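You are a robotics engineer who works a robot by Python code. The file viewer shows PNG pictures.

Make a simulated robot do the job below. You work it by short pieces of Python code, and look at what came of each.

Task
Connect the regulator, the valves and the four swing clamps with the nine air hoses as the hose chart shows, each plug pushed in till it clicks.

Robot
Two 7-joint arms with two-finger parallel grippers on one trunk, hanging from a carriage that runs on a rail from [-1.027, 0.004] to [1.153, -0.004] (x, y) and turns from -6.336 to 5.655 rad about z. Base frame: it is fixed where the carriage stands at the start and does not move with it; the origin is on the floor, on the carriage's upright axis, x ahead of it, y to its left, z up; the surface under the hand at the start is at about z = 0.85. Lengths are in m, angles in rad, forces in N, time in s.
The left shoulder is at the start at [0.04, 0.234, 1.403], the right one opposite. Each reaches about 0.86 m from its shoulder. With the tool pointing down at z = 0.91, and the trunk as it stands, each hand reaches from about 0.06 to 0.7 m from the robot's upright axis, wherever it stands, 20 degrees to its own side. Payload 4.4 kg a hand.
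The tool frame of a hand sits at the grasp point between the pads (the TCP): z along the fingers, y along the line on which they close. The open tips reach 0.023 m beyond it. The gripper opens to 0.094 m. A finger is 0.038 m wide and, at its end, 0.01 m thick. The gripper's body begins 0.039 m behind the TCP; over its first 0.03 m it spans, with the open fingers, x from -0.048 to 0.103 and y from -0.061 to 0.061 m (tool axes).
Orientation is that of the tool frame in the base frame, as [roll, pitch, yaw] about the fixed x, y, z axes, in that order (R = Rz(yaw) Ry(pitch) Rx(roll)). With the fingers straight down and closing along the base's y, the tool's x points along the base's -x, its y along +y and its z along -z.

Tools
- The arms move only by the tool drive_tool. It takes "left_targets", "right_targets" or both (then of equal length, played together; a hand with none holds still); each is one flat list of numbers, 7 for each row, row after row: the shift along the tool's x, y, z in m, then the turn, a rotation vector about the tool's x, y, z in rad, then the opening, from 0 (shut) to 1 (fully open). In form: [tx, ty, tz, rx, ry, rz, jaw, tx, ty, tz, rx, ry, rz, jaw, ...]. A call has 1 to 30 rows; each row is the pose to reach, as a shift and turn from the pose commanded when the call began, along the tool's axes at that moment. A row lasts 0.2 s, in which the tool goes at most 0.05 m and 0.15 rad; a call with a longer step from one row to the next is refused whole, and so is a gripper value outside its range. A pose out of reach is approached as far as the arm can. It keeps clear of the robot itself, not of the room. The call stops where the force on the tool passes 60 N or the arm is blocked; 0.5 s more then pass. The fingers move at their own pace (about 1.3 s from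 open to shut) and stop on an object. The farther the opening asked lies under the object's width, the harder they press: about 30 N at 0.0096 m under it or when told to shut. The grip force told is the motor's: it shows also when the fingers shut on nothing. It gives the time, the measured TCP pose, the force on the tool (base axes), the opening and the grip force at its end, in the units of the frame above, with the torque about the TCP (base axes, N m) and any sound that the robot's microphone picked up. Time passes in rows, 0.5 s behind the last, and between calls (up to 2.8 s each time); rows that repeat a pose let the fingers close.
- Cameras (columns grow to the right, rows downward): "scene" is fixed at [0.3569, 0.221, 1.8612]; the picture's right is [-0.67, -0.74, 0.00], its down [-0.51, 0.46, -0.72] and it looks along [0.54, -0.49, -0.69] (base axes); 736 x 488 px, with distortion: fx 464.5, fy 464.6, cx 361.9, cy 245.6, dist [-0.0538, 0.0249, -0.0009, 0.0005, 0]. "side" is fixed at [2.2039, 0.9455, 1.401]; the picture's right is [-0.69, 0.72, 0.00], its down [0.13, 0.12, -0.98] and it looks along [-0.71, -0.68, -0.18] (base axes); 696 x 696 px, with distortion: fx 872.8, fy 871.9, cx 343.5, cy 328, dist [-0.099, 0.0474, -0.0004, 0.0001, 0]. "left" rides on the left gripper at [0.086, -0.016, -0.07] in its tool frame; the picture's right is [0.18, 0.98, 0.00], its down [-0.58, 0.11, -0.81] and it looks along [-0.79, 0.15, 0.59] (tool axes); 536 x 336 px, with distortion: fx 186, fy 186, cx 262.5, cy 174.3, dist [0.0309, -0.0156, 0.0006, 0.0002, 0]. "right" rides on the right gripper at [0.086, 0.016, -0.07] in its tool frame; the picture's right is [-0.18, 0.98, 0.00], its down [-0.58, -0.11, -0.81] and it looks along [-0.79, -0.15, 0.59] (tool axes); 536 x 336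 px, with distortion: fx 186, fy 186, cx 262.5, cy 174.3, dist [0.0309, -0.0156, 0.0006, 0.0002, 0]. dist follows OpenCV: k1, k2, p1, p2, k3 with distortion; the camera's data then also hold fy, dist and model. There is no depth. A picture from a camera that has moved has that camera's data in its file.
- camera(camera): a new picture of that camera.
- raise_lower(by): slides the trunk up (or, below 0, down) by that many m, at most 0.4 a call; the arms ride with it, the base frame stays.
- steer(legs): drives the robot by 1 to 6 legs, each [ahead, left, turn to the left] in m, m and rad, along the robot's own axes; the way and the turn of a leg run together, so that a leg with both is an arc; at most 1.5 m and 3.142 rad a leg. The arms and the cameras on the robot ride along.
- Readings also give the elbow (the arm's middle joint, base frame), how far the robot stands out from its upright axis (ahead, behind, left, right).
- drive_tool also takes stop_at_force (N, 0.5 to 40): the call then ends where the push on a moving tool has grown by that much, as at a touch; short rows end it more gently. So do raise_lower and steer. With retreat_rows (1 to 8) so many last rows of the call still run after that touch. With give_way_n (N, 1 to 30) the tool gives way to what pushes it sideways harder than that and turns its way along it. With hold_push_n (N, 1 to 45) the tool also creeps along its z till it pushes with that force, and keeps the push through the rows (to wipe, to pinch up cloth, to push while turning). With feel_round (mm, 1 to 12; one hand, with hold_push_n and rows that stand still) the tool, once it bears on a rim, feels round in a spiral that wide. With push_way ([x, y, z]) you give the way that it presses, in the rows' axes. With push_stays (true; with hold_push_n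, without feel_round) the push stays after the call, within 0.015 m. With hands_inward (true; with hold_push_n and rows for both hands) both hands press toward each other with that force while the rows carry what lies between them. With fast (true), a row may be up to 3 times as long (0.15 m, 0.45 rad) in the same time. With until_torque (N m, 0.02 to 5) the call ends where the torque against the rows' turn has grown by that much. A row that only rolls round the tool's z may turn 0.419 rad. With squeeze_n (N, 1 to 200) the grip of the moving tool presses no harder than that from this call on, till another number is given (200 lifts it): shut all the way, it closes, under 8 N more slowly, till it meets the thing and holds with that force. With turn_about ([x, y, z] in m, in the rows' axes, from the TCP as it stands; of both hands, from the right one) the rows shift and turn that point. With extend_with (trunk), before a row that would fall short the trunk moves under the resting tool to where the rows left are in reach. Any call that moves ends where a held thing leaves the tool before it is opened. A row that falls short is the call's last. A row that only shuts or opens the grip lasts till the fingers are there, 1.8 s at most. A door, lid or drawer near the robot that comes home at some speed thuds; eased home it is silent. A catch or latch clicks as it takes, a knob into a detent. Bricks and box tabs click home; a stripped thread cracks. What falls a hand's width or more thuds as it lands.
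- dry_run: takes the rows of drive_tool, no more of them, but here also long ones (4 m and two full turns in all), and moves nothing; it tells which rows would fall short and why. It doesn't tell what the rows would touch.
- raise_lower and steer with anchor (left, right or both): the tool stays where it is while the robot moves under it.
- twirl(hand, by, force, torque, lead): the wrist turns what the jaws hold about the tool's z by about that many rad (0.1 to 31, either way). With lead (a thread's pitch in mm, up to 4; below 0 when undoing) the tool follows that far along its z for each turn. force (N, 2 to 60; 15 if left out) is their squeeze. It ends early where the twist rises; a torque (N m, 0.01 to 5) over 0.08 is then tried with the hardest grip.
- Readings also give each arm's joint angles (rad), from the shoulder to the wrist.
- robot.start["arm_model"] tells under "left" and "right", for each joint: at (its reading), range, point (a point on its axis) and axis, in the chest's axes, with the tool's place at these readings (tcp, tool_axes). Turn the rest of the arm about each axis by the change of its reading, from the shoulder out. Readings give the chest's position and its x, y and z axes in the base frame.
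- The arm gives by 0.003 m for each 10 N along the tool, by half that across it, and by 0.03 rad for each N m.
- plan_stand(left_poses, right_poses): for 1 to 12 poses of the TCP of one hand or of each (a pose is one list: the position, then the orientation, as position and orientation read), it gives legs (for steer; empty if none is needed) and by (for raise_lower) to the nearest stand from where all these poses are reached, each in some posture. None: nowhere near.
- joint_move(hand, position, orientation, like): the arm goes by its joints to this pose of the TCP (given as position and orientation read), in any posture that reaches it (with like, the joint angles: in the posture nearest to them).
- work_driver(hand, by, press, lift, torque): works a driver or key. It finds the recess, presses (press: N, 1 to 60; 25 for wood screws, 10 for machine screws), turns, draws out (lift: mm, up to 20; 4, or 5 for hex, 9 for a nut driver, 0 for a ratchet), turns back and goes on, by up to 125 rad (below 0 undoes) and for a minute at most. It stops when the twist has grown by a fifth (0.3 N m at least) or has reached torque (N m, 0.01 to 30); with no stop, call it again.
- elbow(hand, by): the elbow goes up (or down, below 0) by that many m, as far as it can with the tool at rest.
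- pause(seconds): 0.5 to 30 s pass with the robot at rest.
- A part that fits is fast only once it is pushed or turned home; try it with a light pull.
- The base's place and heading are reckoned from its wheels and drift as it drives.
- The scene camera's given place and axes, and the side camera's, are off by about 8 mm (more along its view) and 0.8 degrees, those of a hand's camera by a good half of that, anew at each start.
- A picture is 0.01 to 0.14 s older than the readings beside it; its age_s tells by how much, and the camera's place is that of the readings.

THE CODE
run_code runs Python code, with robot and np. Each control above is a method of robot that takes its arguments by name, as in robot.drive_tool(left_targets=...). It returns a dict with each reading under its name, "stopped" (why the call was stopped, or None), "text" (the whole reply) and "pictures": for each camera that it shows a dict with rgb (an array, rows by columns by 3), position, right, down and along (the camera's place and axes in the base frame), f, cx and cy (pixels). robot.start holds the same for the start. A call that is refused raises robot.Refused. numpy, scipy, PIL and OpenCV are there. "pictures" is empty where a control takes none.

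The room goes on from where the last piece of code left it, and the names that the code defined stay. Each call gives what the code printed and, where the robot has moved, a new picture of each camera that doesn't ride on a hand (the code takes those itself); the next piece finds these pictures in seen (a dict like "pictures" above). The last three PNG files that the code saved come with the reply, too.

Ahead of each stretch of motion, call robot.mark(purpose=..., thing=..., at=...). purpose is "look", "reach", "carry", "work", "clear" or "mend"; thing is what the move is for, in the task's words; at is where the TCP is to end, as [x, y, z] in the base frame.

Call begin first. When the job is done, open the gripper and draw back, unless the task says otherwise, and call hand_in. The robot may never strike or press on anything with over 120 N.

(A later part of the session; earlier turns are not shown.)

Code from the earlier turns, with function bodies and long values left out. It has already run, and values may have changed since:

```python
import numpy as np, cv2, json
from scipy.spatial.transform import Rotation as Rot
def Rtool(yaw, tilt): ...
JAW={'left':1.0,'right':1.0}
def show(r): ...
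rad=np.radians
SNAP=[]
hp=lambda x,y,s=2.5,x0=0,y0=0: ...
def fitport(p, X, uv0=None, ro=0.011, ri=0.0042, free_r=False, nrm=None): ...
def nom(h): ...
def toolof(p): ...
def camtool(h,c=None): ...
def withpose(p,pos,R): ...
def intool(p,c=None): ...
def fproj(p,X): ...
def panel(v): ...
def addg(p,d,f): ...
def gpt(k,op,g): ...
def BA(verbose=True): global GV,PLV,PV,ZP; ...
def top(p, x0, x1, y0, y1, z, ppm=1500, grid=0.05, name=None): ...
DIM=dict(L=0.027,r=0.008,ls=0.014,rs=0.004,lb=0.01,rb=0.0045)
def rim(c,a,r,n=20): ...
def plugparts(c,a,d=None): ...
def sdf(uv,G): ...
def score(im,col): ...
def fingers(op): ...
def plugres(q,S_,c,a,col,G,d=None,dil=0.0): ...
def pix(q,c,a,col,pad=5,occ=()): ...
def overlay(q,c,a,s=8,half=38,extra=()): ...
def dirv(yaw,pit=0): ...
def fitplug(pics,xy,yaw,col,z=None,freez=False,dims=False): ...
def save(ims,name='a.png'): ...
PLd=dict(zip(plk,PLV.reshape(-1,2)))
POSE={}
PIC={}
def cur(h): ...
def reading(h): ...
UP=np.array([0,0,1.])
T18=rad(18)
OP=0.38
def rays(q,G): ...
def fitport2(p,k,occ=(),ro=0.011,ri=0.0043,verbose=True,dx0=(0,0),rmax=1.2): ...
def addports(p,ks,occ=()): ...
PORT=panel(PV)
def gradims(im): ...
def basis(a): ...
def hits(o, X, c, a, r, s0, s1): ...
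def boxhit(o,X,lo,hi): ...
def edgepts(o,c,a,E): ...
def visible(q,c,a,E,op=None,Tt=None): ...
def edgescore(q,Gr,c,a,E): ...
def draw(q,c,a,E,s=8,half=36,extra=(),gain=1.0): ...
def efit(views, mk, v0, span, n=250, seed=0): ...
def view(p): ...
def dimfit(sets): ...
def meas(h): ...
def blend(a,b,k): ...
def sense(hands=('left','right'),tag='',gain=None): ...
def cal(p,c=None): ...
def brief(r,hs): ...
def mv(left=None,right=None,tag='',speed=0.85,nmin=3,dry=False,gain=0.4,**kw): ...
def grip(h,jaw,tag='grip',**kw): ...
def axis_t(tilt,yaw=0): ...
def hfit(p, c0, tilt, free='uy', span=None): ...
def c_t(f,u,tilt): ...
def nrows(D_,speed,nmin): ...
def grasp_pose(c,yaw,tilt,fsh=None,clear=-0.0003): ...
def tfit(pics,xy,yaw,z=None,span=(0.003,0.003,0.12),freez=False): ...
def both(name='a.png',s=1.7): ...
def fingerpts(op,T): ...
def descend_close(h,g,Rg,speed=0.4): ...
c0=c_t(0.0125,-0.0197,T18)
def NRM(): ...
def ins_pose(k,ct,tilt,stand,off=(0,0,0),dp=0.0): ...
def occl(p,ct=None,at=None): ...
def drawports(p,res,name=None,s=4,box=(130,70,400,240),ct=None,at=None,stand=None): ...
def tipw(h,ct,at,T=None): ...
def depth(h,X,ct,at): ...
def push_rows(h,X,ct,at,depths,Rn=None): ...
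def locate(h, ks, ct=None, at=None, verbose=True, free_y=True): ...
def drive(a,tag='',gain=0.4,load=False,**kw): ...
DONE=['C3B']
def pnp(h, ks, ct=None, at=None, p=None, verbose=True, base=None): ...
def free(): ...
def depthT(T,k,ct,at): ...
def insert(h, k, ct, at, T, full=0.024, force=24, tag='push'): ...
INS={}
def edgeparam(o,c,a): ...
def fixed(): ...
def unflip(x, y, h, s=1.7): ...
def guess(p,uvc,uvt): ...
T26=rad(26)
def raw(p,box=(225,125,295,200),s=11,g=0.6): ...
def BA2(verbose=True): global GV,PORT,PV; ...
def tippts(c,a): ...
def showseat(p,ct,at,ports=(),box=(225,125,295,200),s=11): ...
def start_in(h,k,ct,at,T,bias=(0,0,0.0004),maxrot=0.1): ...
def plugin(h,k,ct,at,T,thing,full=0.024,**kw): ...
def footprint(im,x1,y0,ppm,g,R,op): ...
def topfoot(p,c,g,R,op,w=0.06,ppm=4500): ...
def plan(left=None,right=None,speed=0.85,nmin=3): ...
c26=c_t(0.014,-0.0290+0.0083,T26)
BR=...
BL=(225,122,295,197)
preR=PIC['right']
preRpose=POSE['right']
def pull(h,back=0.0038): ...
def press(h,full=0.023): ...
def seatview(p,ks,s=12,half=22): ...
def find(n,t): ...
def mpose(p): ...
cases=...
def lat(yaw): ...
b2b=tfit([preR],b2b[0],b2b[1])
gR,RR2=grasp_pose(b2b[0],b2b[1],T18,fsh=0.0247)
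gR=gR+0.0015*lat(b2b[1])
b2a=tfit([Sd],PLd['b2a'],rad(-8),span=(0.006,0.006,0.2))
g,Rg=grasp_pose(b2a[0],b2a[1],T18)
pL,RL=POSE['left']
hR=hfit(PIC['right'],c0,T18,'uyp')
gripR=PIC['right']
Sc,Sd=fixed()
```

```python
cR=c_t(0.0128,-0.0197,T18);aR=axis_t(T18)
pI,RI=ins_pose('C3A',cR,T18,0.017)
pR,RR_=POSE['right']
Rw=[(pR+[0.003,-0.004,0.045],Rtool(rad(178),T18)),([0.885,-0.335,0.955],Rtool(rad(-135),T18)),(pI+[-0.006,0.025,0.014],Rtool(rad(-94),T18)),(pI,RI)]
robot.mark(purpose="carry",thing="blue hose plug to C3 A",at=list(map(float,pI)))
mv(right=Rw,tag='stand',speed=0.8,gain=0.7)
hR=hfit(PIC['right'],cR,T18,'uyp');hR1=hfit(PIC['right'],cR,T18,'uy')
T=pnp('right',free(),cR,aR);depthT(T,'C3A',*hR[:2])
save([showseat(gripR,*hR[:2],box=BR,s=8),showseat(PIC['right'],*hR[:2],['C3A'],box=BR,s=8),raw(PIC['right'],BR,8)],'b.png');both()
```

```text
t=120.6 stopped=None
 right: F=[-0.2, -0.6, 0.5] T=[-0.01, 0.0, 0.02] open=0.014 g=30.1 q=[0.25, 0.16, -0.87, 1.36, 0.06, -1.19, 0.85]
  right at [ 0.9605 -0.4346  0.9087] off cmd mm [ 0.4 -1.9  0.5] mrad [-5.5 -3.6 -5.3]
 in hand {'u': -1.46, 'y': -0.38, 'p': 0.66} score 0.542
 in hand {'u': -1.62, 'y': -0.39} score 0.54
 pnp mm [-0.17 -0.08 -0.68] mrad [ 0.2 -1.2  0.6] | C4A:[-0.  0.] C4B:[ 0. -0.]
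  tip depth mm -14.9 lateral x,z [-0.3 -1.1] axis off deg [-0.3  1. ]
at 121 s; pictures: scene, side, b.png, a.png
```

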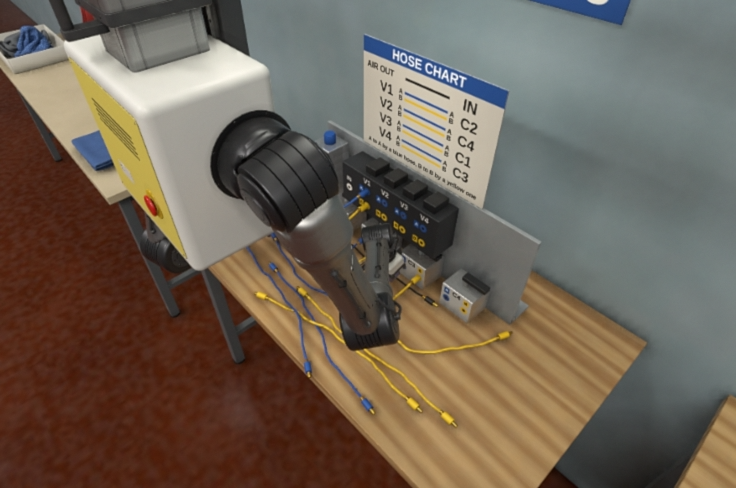

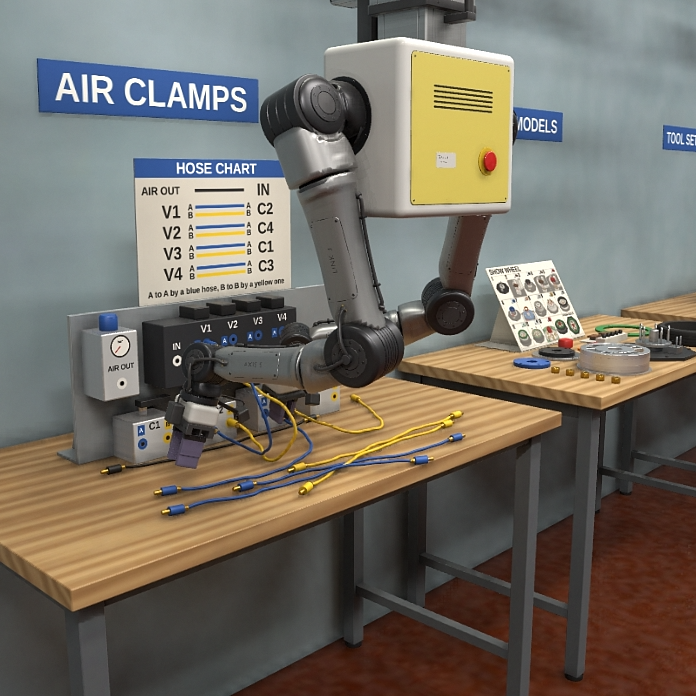

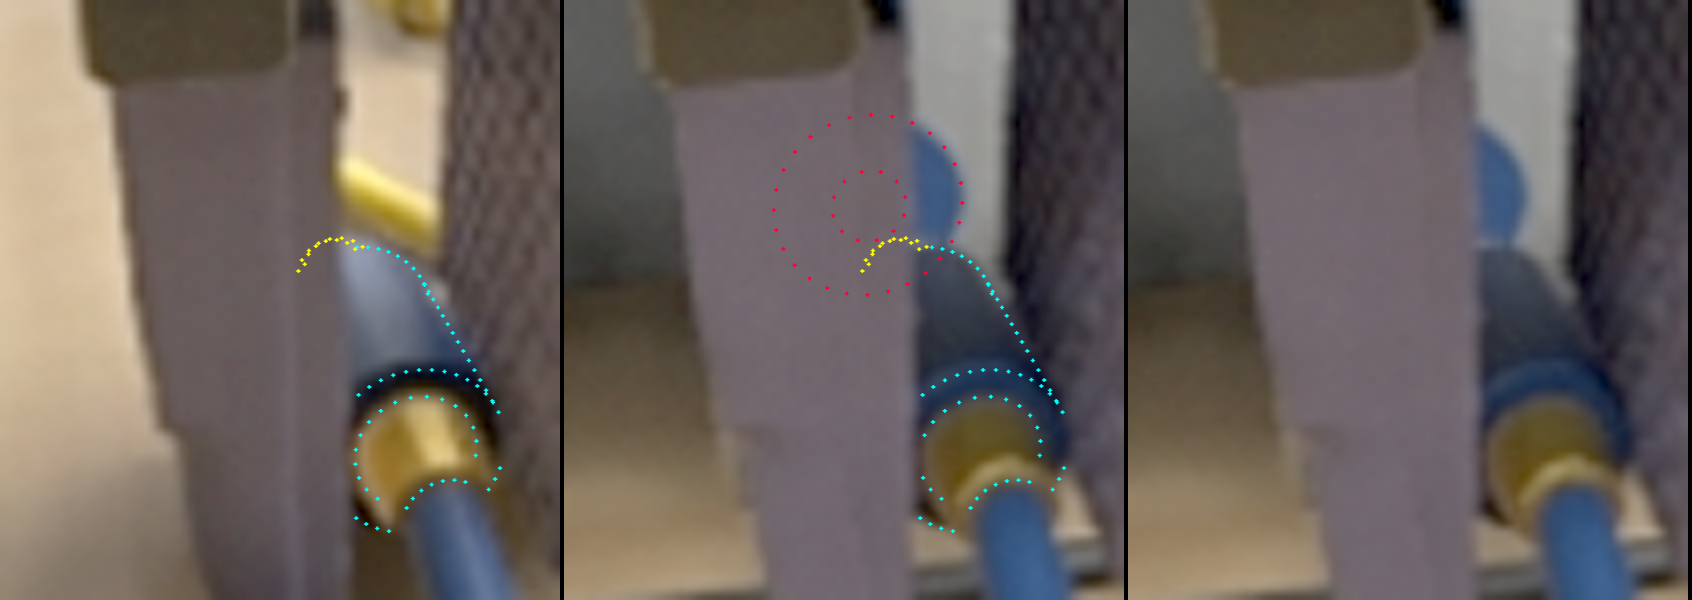

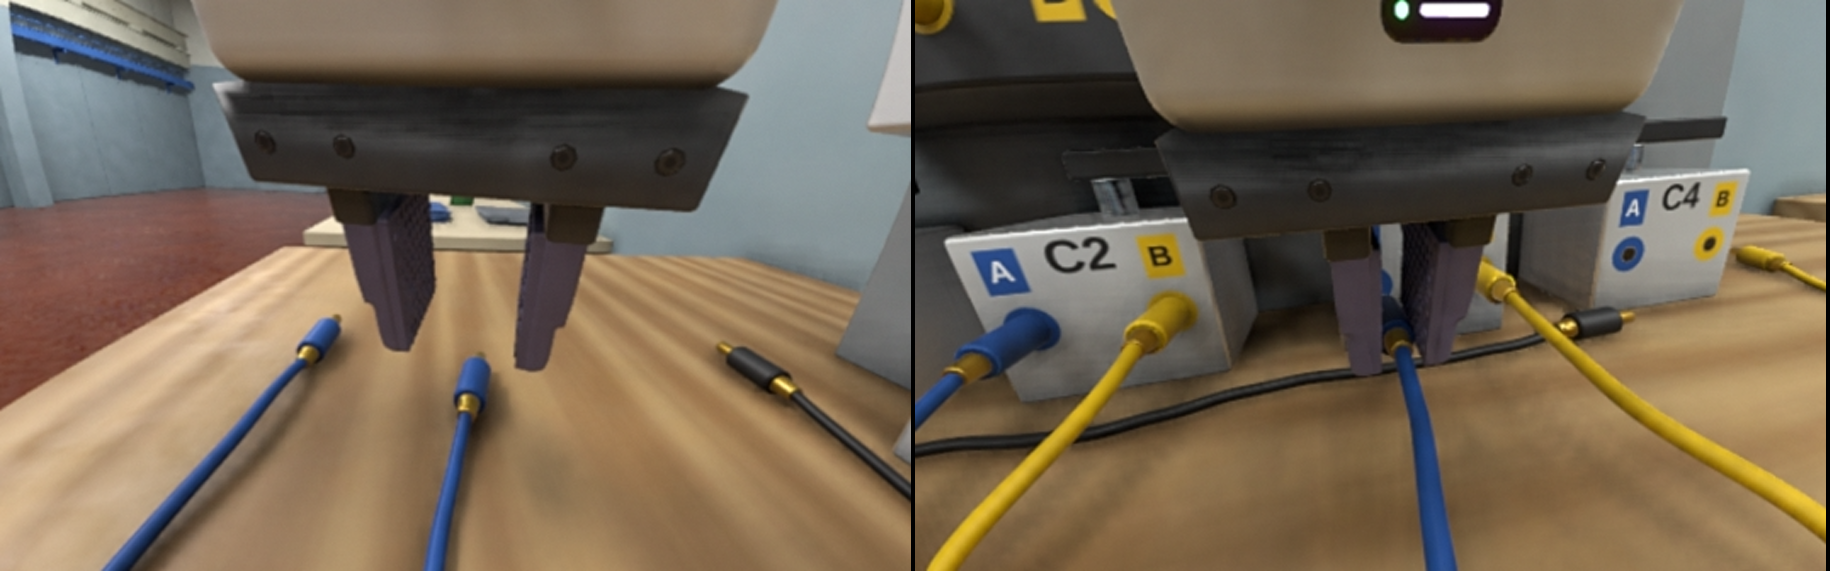

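```python
def plugin(h,k,ct,at,T,thing,full=0.023,**kw):
    robot.mark(purpose="work",thing=thing,at=list(map(float,PORT[k]-T[1]@(ct+at*DIM['L']/2))))
    if not start_in(h,k,ct,at,T,**kw): print('NOT IN THE HOLE');return False
    r=press(h,full)
    if 'snap' not in r['text']: print('NO SNAP');return False
    r=pull(h);ok=r[h+'_mean force'][1]<-2.0 and r['d']>INS[h]['dseat']-0.001
    if ok: DONE.append(k)
    print('HOLDS' if ok else 'PULL NOT CONCLUSIVE');return ok
cR=hR1[0].copy();aR=axis_t(T18)
ok=plugin('right','C3A',cR,aR,T,"blue hose plug into C3 A",bias=(0,0,0.0003))
b2a=tfit([PIC['left']],*guess(PIC['left'],unflip(473,378,'left'),unflip(481,354,'left')),span=(0.005,0.004,0.2))
y2b=tfit([PIC['right']],(0.636,-0.521),rad(-110),span=(0.008,0.008,0.3))
save([showseat(PIC['right'],cR,aR,['C3A'],box=BR,s=8)]+b2a[2]+y2b[2],'b.png')
```

```text
t=122.6 stopped=None
 right: F=[-0.2, 2.2, -1.0] T=[-0.01, -0.05, -0.03] open=0.014 g=30.0 q=[0.29, 0.14, -0.86, 1.3, 0.09, -1.18, 0.82]
  right at [ 0.9607 -0.4535  0.9099] off cmd mm [ 0.4  1.2 -0.1] mrad [3.1 6.6 3.2]
  tip depth mm 3.6 lateral x,z [-0.  -0.4] axis off deg [ 0.2 -0.2]
t=123.9 stopped=None
 right: F=[-0.8, 13.3, 2.1] T=[-0.01, 0.02, -0.14] open=0.0141 g=30.0 q=[0.33, 0.13, -0.87, 1.26, 0.11, -1.17, 0.82]
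 | heard: snap
  right at [ 0.9602 -0.465   0.9091] off cmd mm [-0.   7.7 -1.7] mrad [9.8 7.8 1.1]
  tip depth mm 14.9 lateral x,z [-0.4 -1.3] axis off deg [ 0.1 -0.6]
t=125.0 stopped=None
 right: F=[1.1, -7.5, -4.5] T=[0.02, 0.0, 0.03] open=0.0141 g=30.1 q=[0.32, 0.14, -0.87, 1.27, 0.1, -1.17, 0.82]
 | left_mean force: [0.55, 0.07, 0.19]
 | right_mean force: [1.19, -7.02, -5.25]
  right at [ 0.9597 -0.4648  0.9107] off cmd mm [-0.6 -3.9  0.9] mrad [-2.5  6.5  3.3]
  tip depth mm 15.0 lateral x,z [-0.6 -0.4] axis off deg [0.2 0.1]
HOLDS
plug [ 1.3468 -0.3043  0.8577] yaw -17.5 score 0.638
plug [ 0.6354 -0.5169  0.8577] yaw -119.7 score 0.686
at 125 s; pictures: scene, side, b.png
```

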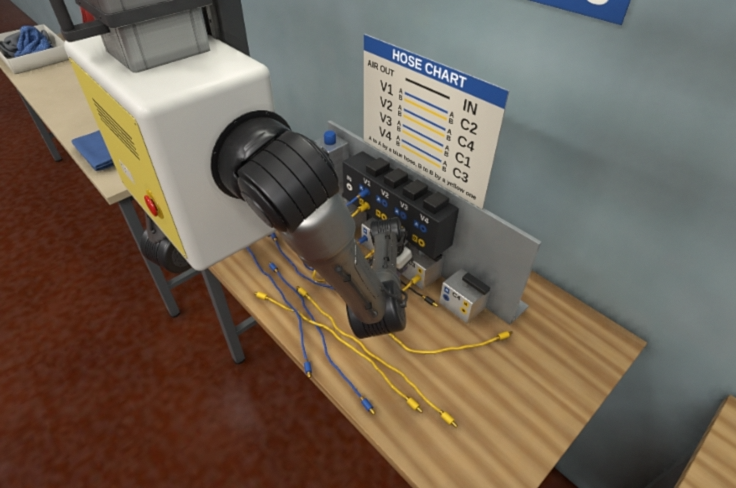

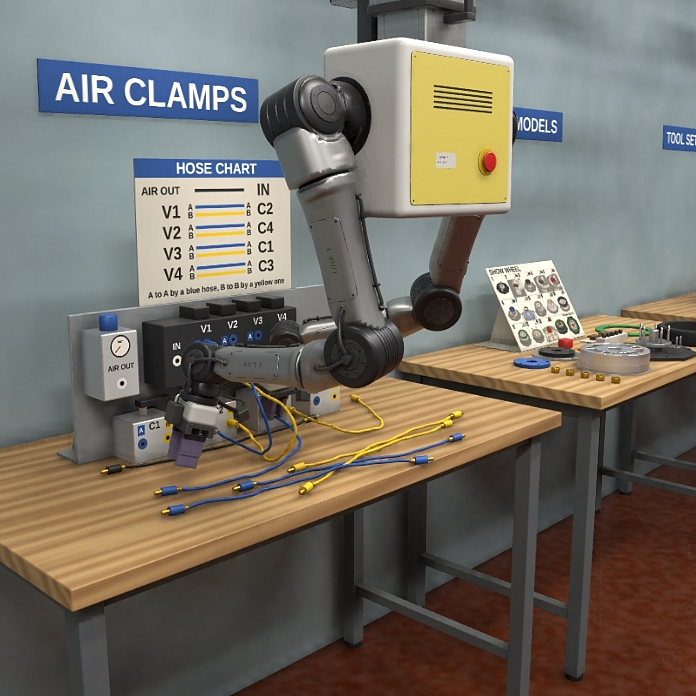

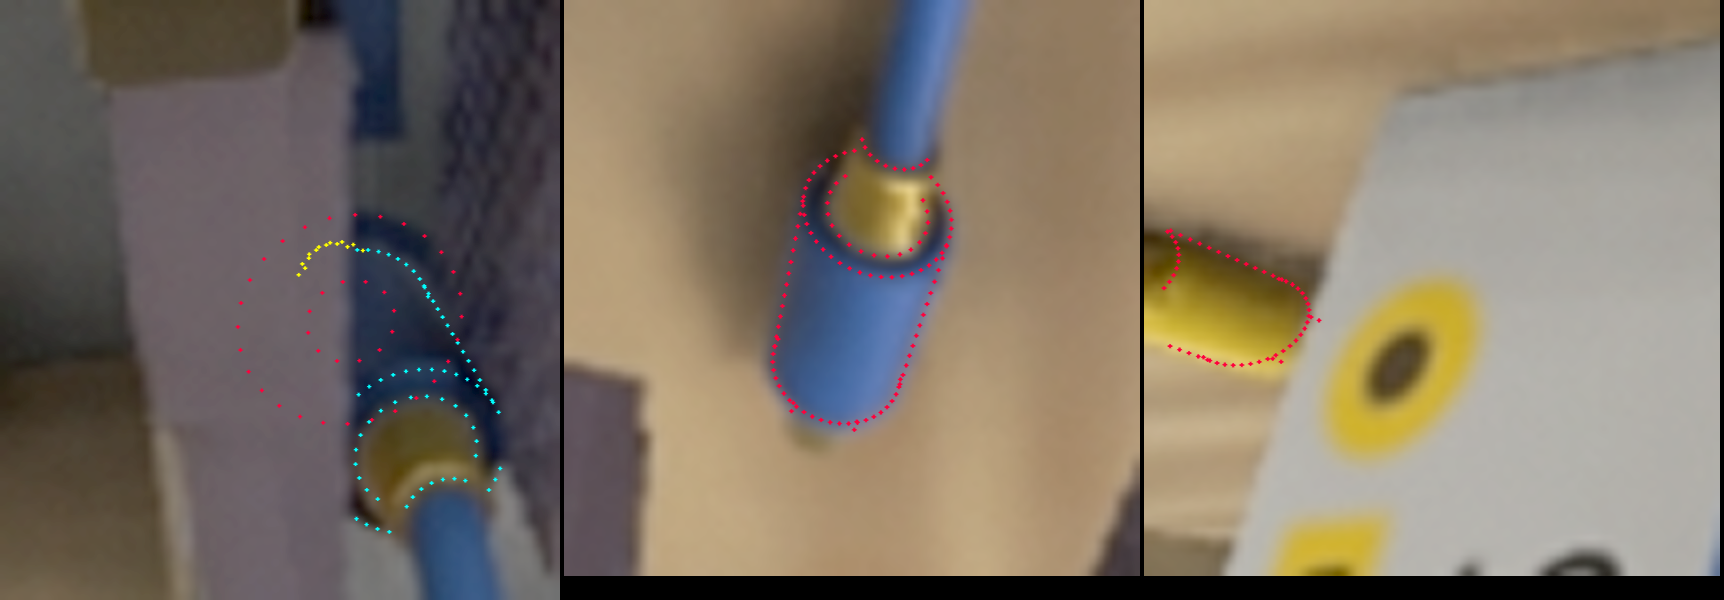

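```python
Sc,Sd=fixed()
y2b=tfit([Sc],(0.636,-0.521),rad(-110),span=(0.005,0.005,0.2))
PIC['left']['pose']=POSE['left']
b2a=tfit([PIC['left']],b2a[0],b2a[1]);g,Rg=grasp_pose(b2a[0],b2a[1],T18,fsh=0.024)
gR,RR2=grasp_pose(y2b[0],y2b[1],T26,fsh=0.0265)
pR,RR_=POSE['right'];JAW['right']=OP;DELAY={'right':1,'left':1};CLOSE={'left'}
robot.mark(purpose="reach",thing="free plugs of the yellow and the blue hose of C3",at=list(map(float,gR)))
mv(right=[(pR+[0,0.025,0.04],RR_),([0.80,-0.405,0.99],Rtool(rad(-100),rad(23))),(gR+[0.012,0.03,0.07],RR2),(gR+UP*0.045,RR2)],left=[(g,Rg)],speed={'right':0.85,'left':0.35},tag='pre/grip',gain=0.7);DELAY={};CLOSE=set()
gripL=PIC['left'];hL=hfit(gripL,c0,T18,'uyp')
y2b=tfit([PIC['right']],y2b[0],y2b[1],span=(0.005,0.005,0.15))
save(hL[2]+y2b[2],'b.png');both()
```

```text
plug [ 0.6293 -0.5212  0.8577] yaw -110.6 score 0.591
plug [ 1.3468 -0.3043  0.8577] yaw -17.5 score 0.638
t=129.7 stopped=None
 left: F=[0.3, 0.1, 2.7] T=[-0.04, 0.06, -0.01] open=0.0146 g=30.0 q=[-0.25, -0.11, 0.24, 1.63, -0.34, -1.2, 1.12]
 right: F=[-0.3, -0.2, -0.8] T=[-0.01, 0.03, 0.0] open=0.0354 g=0.1 q=[0.26, 0.56, -0.56, 1.26, 0.32, -0.92, 0.78]
  left at [ 1.3383 -0.3013  0.8767] off cmd mm [ 2.  -0.3 -0.5] mrad [1.6 1.  5.9]
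  right at [ 0.6325 -0.5099  0.9246] off cmd mm [-1.6 -1.3  1.2] mrad [ 6.1  2.9 -0.1]
 in hand {'u': -1.26, 'y': 1.41, 'p': 2.67} score 0.578
plug [ 0.631  -0.5219  0.8577] yaw -111.5 score 0.621
at 130 s; pictures: scene, side, b.png, a.png
```

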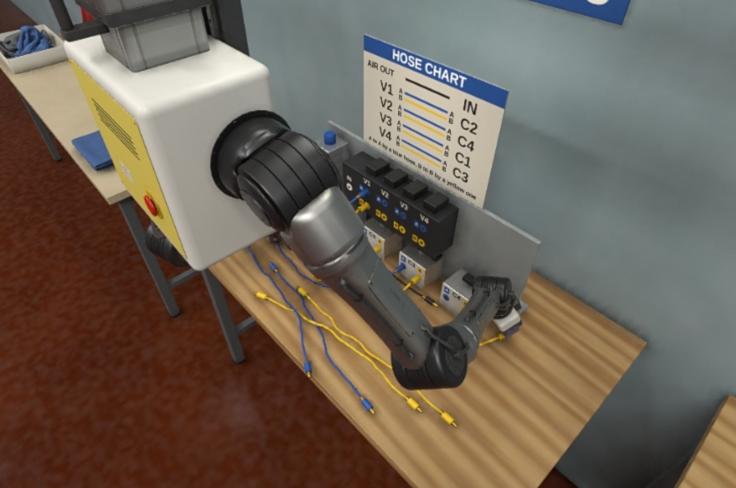

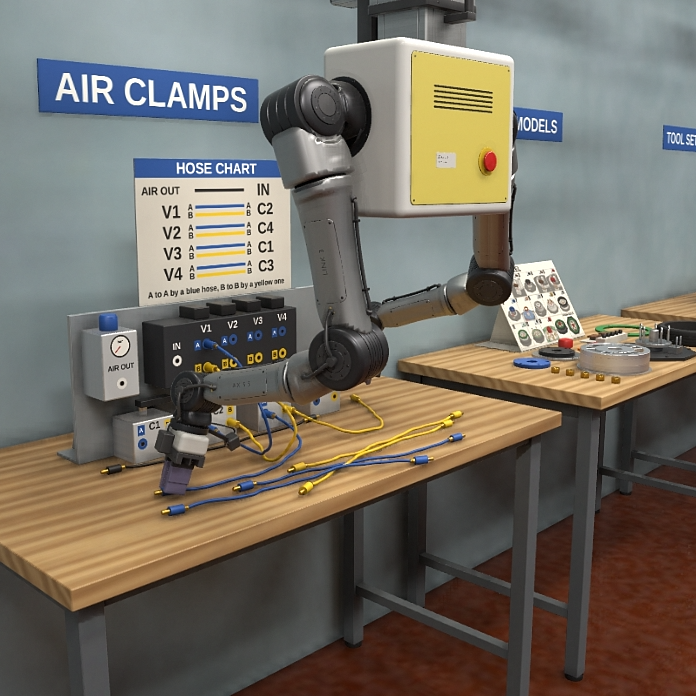

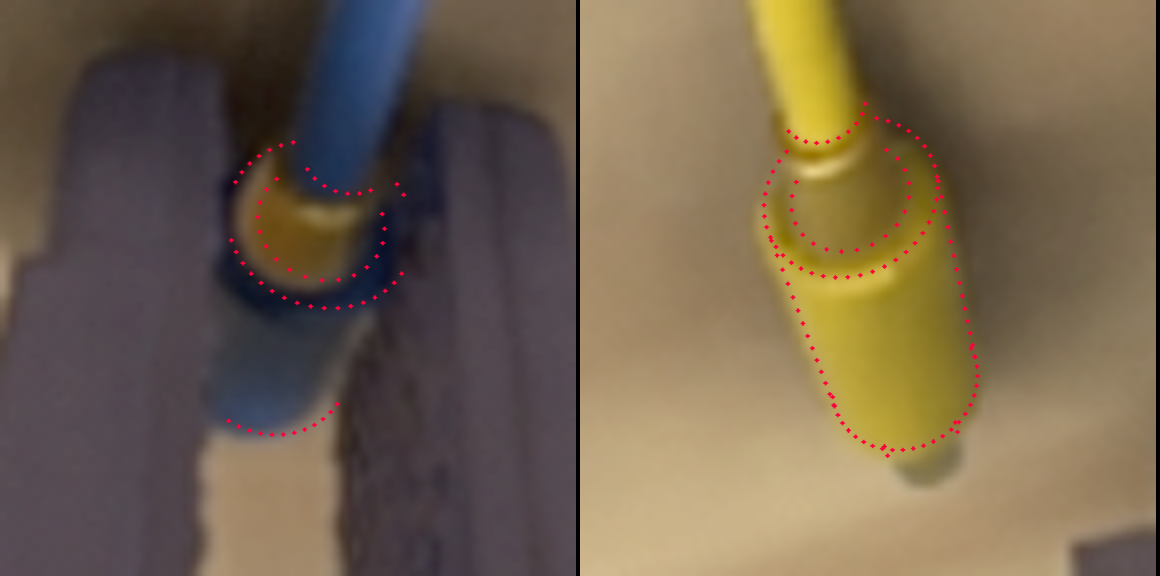

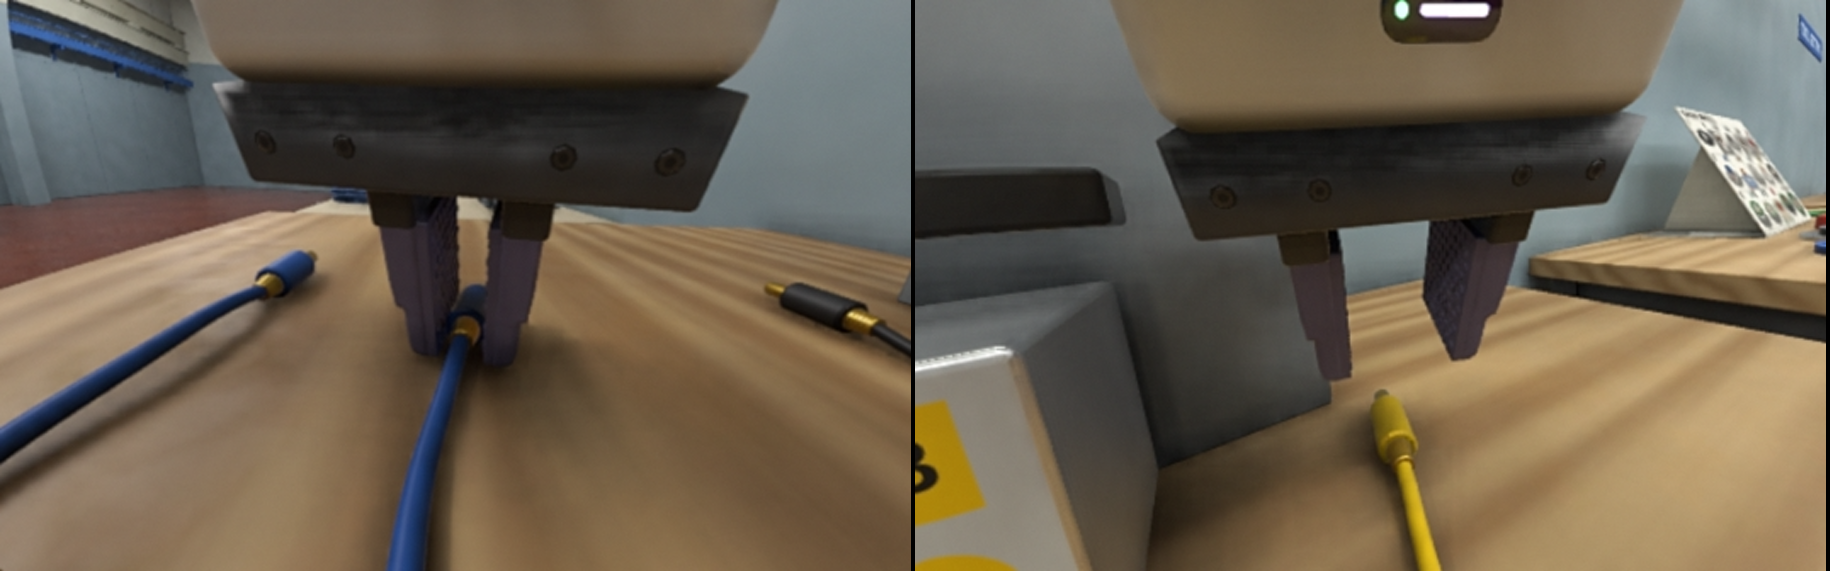

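```python
YO={'left':np.array([0,-0.0008,0]),'right':np.array([0,-0.0001,0])}
hL=hfit(gripL,c0+YO['left'],T18,'up')
gR,RR2=grasp_pose(y2b[0],y2b[1],T26,fsh=0.0265)
pL,RL=POSE['left'];CLOSE={'right'}
robot.mark(purpose="reach",thing="yellow hose plug for V4 B",at=list(map(float,gR)))
mv(right=[(gR,RR2)],left=[(pL+[-0.004,0.008,0.045],RL),([1.27,-0.225,1.04],Rtool(rad(-30),T18))],speed={'right':0.35,'left':0.6},tag='grip',gain=0.6);CLOSE=set()
gripR=PIC['right'];liftL=PIC['left']
hL=hfit(liftL,c0+YO['left'],T18,'up');hR=hfit(gripR,c26+YO['right'],T26,'up')
save([showseat(liftL,*hL[:2],box=BL,s=8),showseat(gripR,*hR[:2],box=BR,s=8),raw(gripR,BR,8)],'b.png')
```

```text
in hand {'u': -1.61, 'p': 6.01} score 0.513
t=131.9 stopped=None
 left: F=[0.4, -0.6, -1.5] T=[-0.02, -0.01, 0.05] open=0.0146 g=30.1 q=[-0.57, -0.12, -0.01, 2.31, -0.37, -1.56, 0.97]
 right: F=[-0.5, 0.0, 0.1] T=[0.01, 0.02, 0.0] open=0.0148 g=29.6 q=[0.28, 0.48, -0.58, 1.07, 0.27, -0.78, 0.78]
  left at [ 1.2685 -0.2234  1.0398] off cmd mm [-1.5  1.6 -0.2] mrad [-3.6  2.2 -2.7]
  right at [ 0.6358 -0.5081  0.879 ] off cmd mm [-0.1  1.3  0.6] mrad [-5.7  2.2  7.4]
 in hand {'u': 0.1, 'p': 3.99} score 0.41
 in hand {'u': -0.71, 'p': -2.65} score 0.545
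at 132 s; pictures: scene, side, b.png
```

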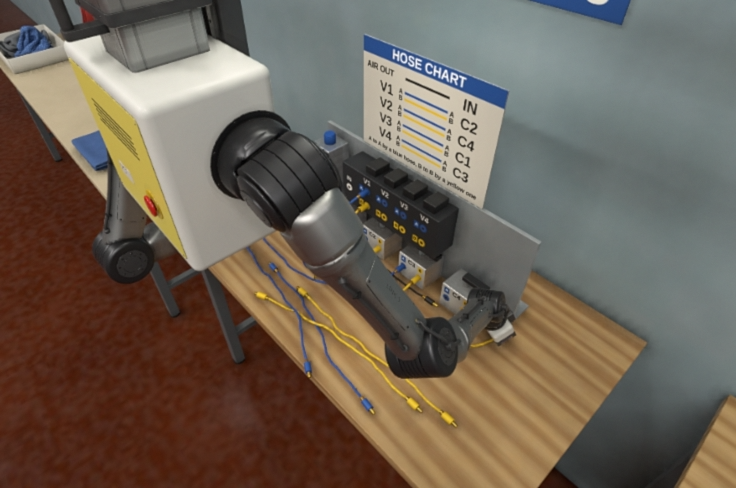

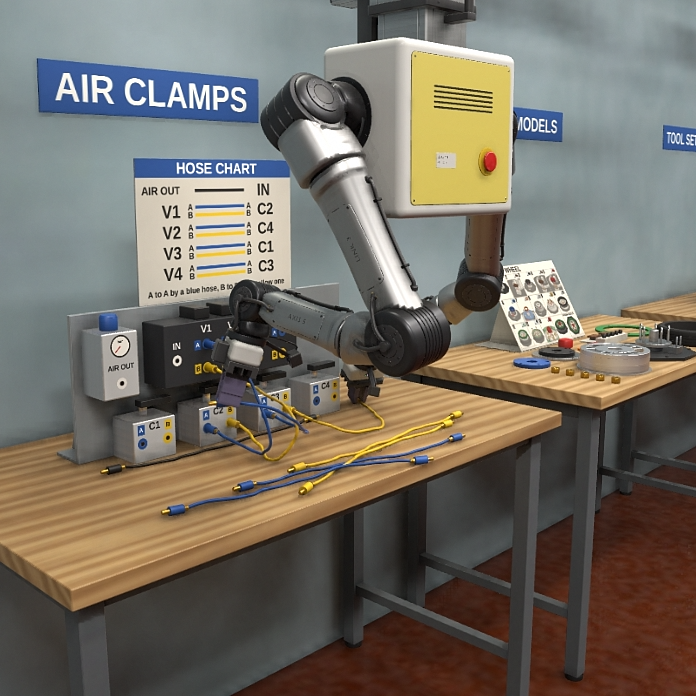

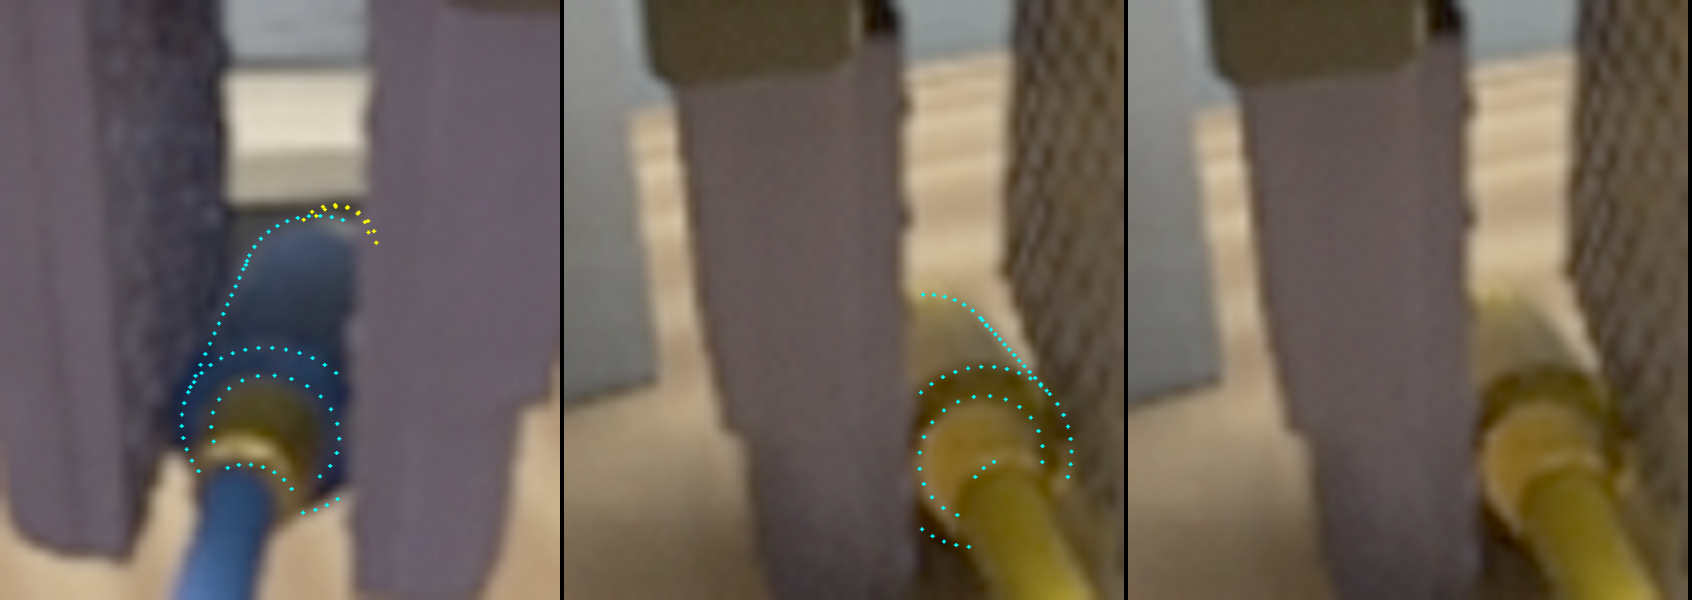

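```python
cR=hR[0].copy();dpR=rad(1.5);aR=axis_t(T26+dpR)
pI,RI=ins_pose('V4B',cR,T26,0.016,dp=dpR)
pR,RR_=POSE['right']
Rw=[(pR+[0.005,0.015,0.045],RR_),([0.76,-0.39,1.02],Rtool(rad(-100),T26)),(pI+[-0.012,0.028,0.004],RI),(pI,RI)]
robot.mark(purpose="carry",thing="yellow hose plug to V4 B",at=list(map(float,pI)))
mv(right=Rw,tag='stand',speed=0.75,gain=0.7)
hR2=hfit(PIC['right'],c26+YO['right'],T26,'up')
T=pnp('right',free(),cR,aR);depthT(T,'V4B',*hR2[:2])
save([showseat(gripR,*hR2[:2],box=BR,s=8),showseat(PIC['right'],*hR2[:2],['V4B'],box=BR,s=8),raw(PIC['right'],BR,8)],'b.png');both()
```

```text
t=135.1 stopped=None
 right: F=[-0.2, 0.4, -0.2] T=[0.02, -0.01, -0.02] open=0.0148 g=29.9 q=[0.21, 0.37, -0.81, 1.88, 0.05, -1.43, 0.86]
  right at [ 0.9061 -0.4316  1.0403] off cmd mm [0.6 0.1 0.5] mrad [ 3.8  0.9 -4. ]
 in hand {'u': -1.67, 'p': -3.61} score 0.532
 pnp mm [ 0.72  0.04 -0.67] mrad [ 1.2 -1.8  0.4] | V2A:[-0.1  0. ] V2B:[ 0.1 -0. ] V3B:[ 0. -0.] C4A:[-0. -0.] C4B:[0. 0.]
  tip depth mm -16.3 lateral x,z [ 1.2 -2.3] axis off deg [-0.2 -2.4]
at 135 s; pictures: scene, side, b.png, a.png
```

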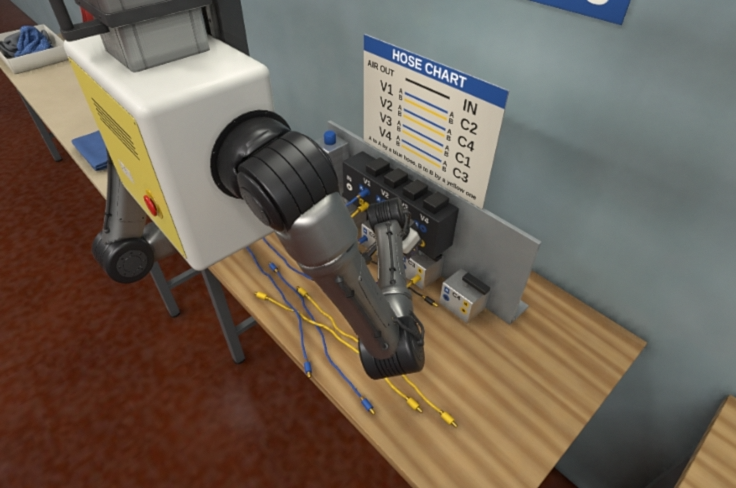

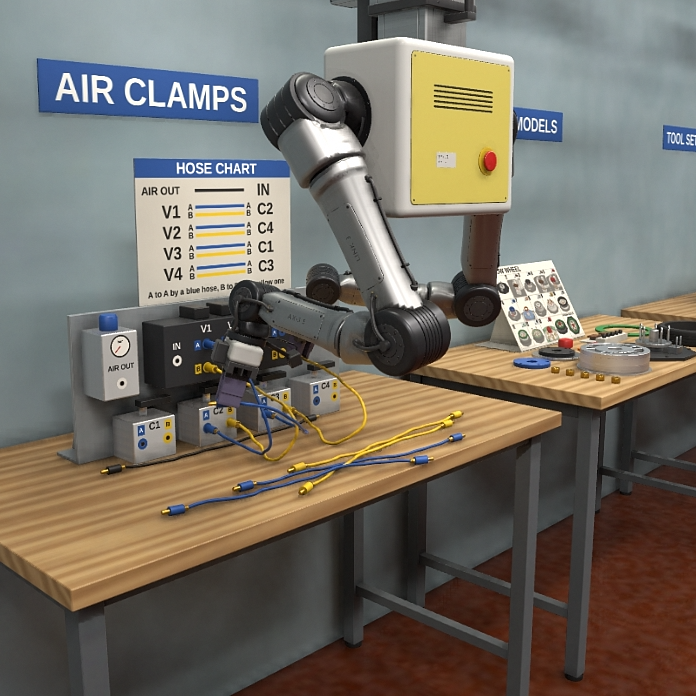

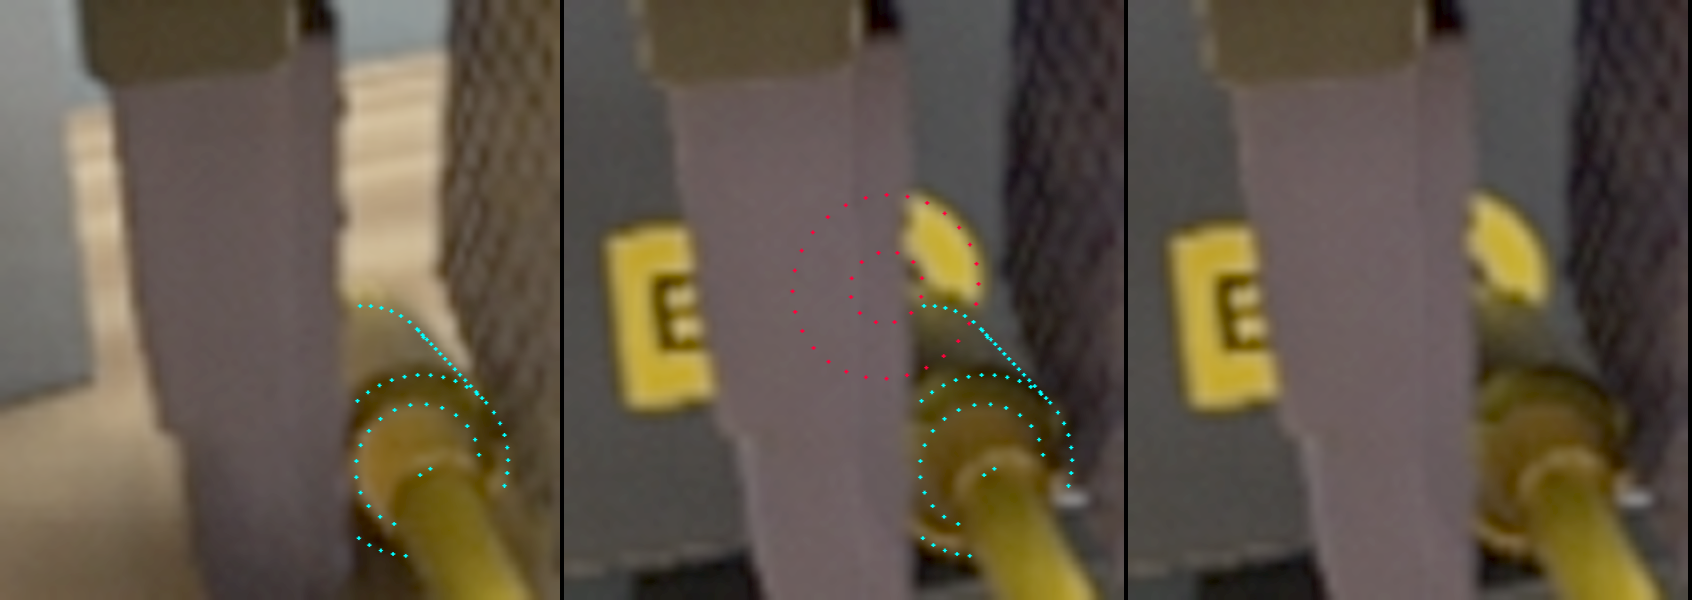

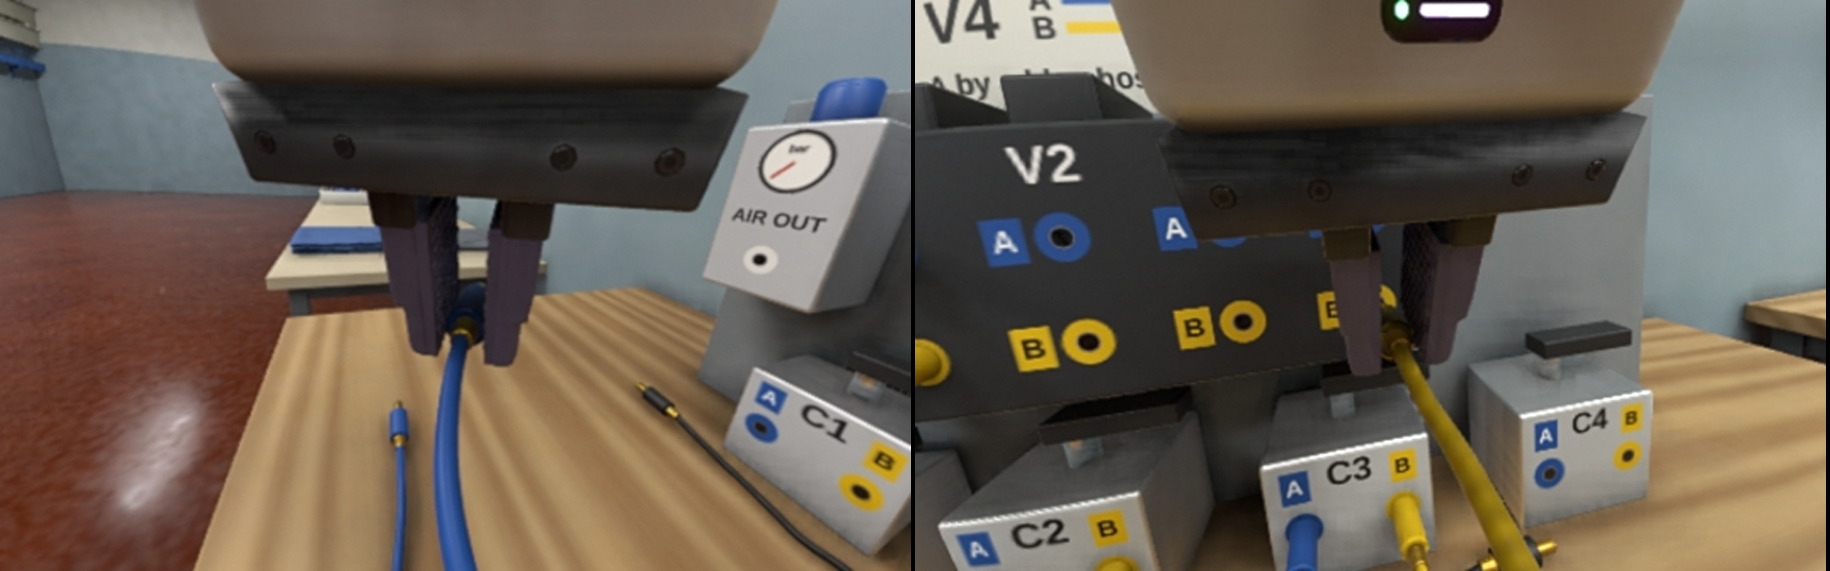

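```python
cR=hR[0].copy();aR=axis_t(T26+rad(2.2));depthT(T,'V4B',cR,aR)
ok=plugin('right','V4B',cR,aR,T,"yellow hose plug into V4 B",bias=(0,0,0.0002))
Sc,Sd=fixed()
save([showseat(PIC['right'],cR,aR,['V4B'],box=BR,s=8),top(Sd,0.5,1.5,-0.50,-0.06,0.857,1200,0.05)],'b.png')
```

```text
tip depth mm -16.3 lateral x,z [ 1.2 -0.7] axis off deg [-0.2 -1. ]
t=137.4 stopped=None
 right: F=[-0.2, 2.9, 0.6] T=[0.01, 0.06, -0.01] open=0.0148 g=30.2 q=[0.25, 0.35, -0.8, 1.82, 0.06, -1.4, 0.84]
  right at [ 0.9054 -0.4531  1.0387] off cmd mm [ 0.  -0.6 -1.1] mrad [ 0.4  1.9 -2.7]
  tip depth mm 5.4 lateral x,z [-0.1 -0.7] axis off deg [-0.1 -0.1]
t=139.1 stopped=None
 right: F=[-1.7, 23.9, 4.4] T=[0.47, 0.03, -0.01] open=0.0148 g=29.8 q=[0.27, 0.34, -0.79, 1.79, 0.09, -1.41, 0.82]
 | heard: snap
  right at [ 0.9049 -0.4602  1.0407] off cmd mm [-0.3 10.3  0. ] mrad [24.3  4.  -2. ]
  tip depth mm 12.1 lateral x,z [ 0.  -1.7] axis off deg [-0.1 -1.5]
t=140.2 stopped=None
 right: F=[0.6, -3.5, -2.7] T=[0.01, 0.02, 0.03] open=0.0148 g=30.2 q=[0.26, 0.35, -0.8, 1.81, 0.06, -1.39, 0.83]
 | left_mean force: [-0.04, 0.18, -0.59]
 | right_mean force: [0.42, -3.57, -1.63]
  right at [ 0.905  -0.4591  1.0391] off cmd mm [-0.4 -3.2 -0.5] mrad [-5.1  2.4 -4.8]
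  tip depth mm 12.0 lateral x,z [-0.1 -0.4] axis off deg [-0.2  0.2]
HOLDS
at 140 s; pictures: scene, side, b.png
```

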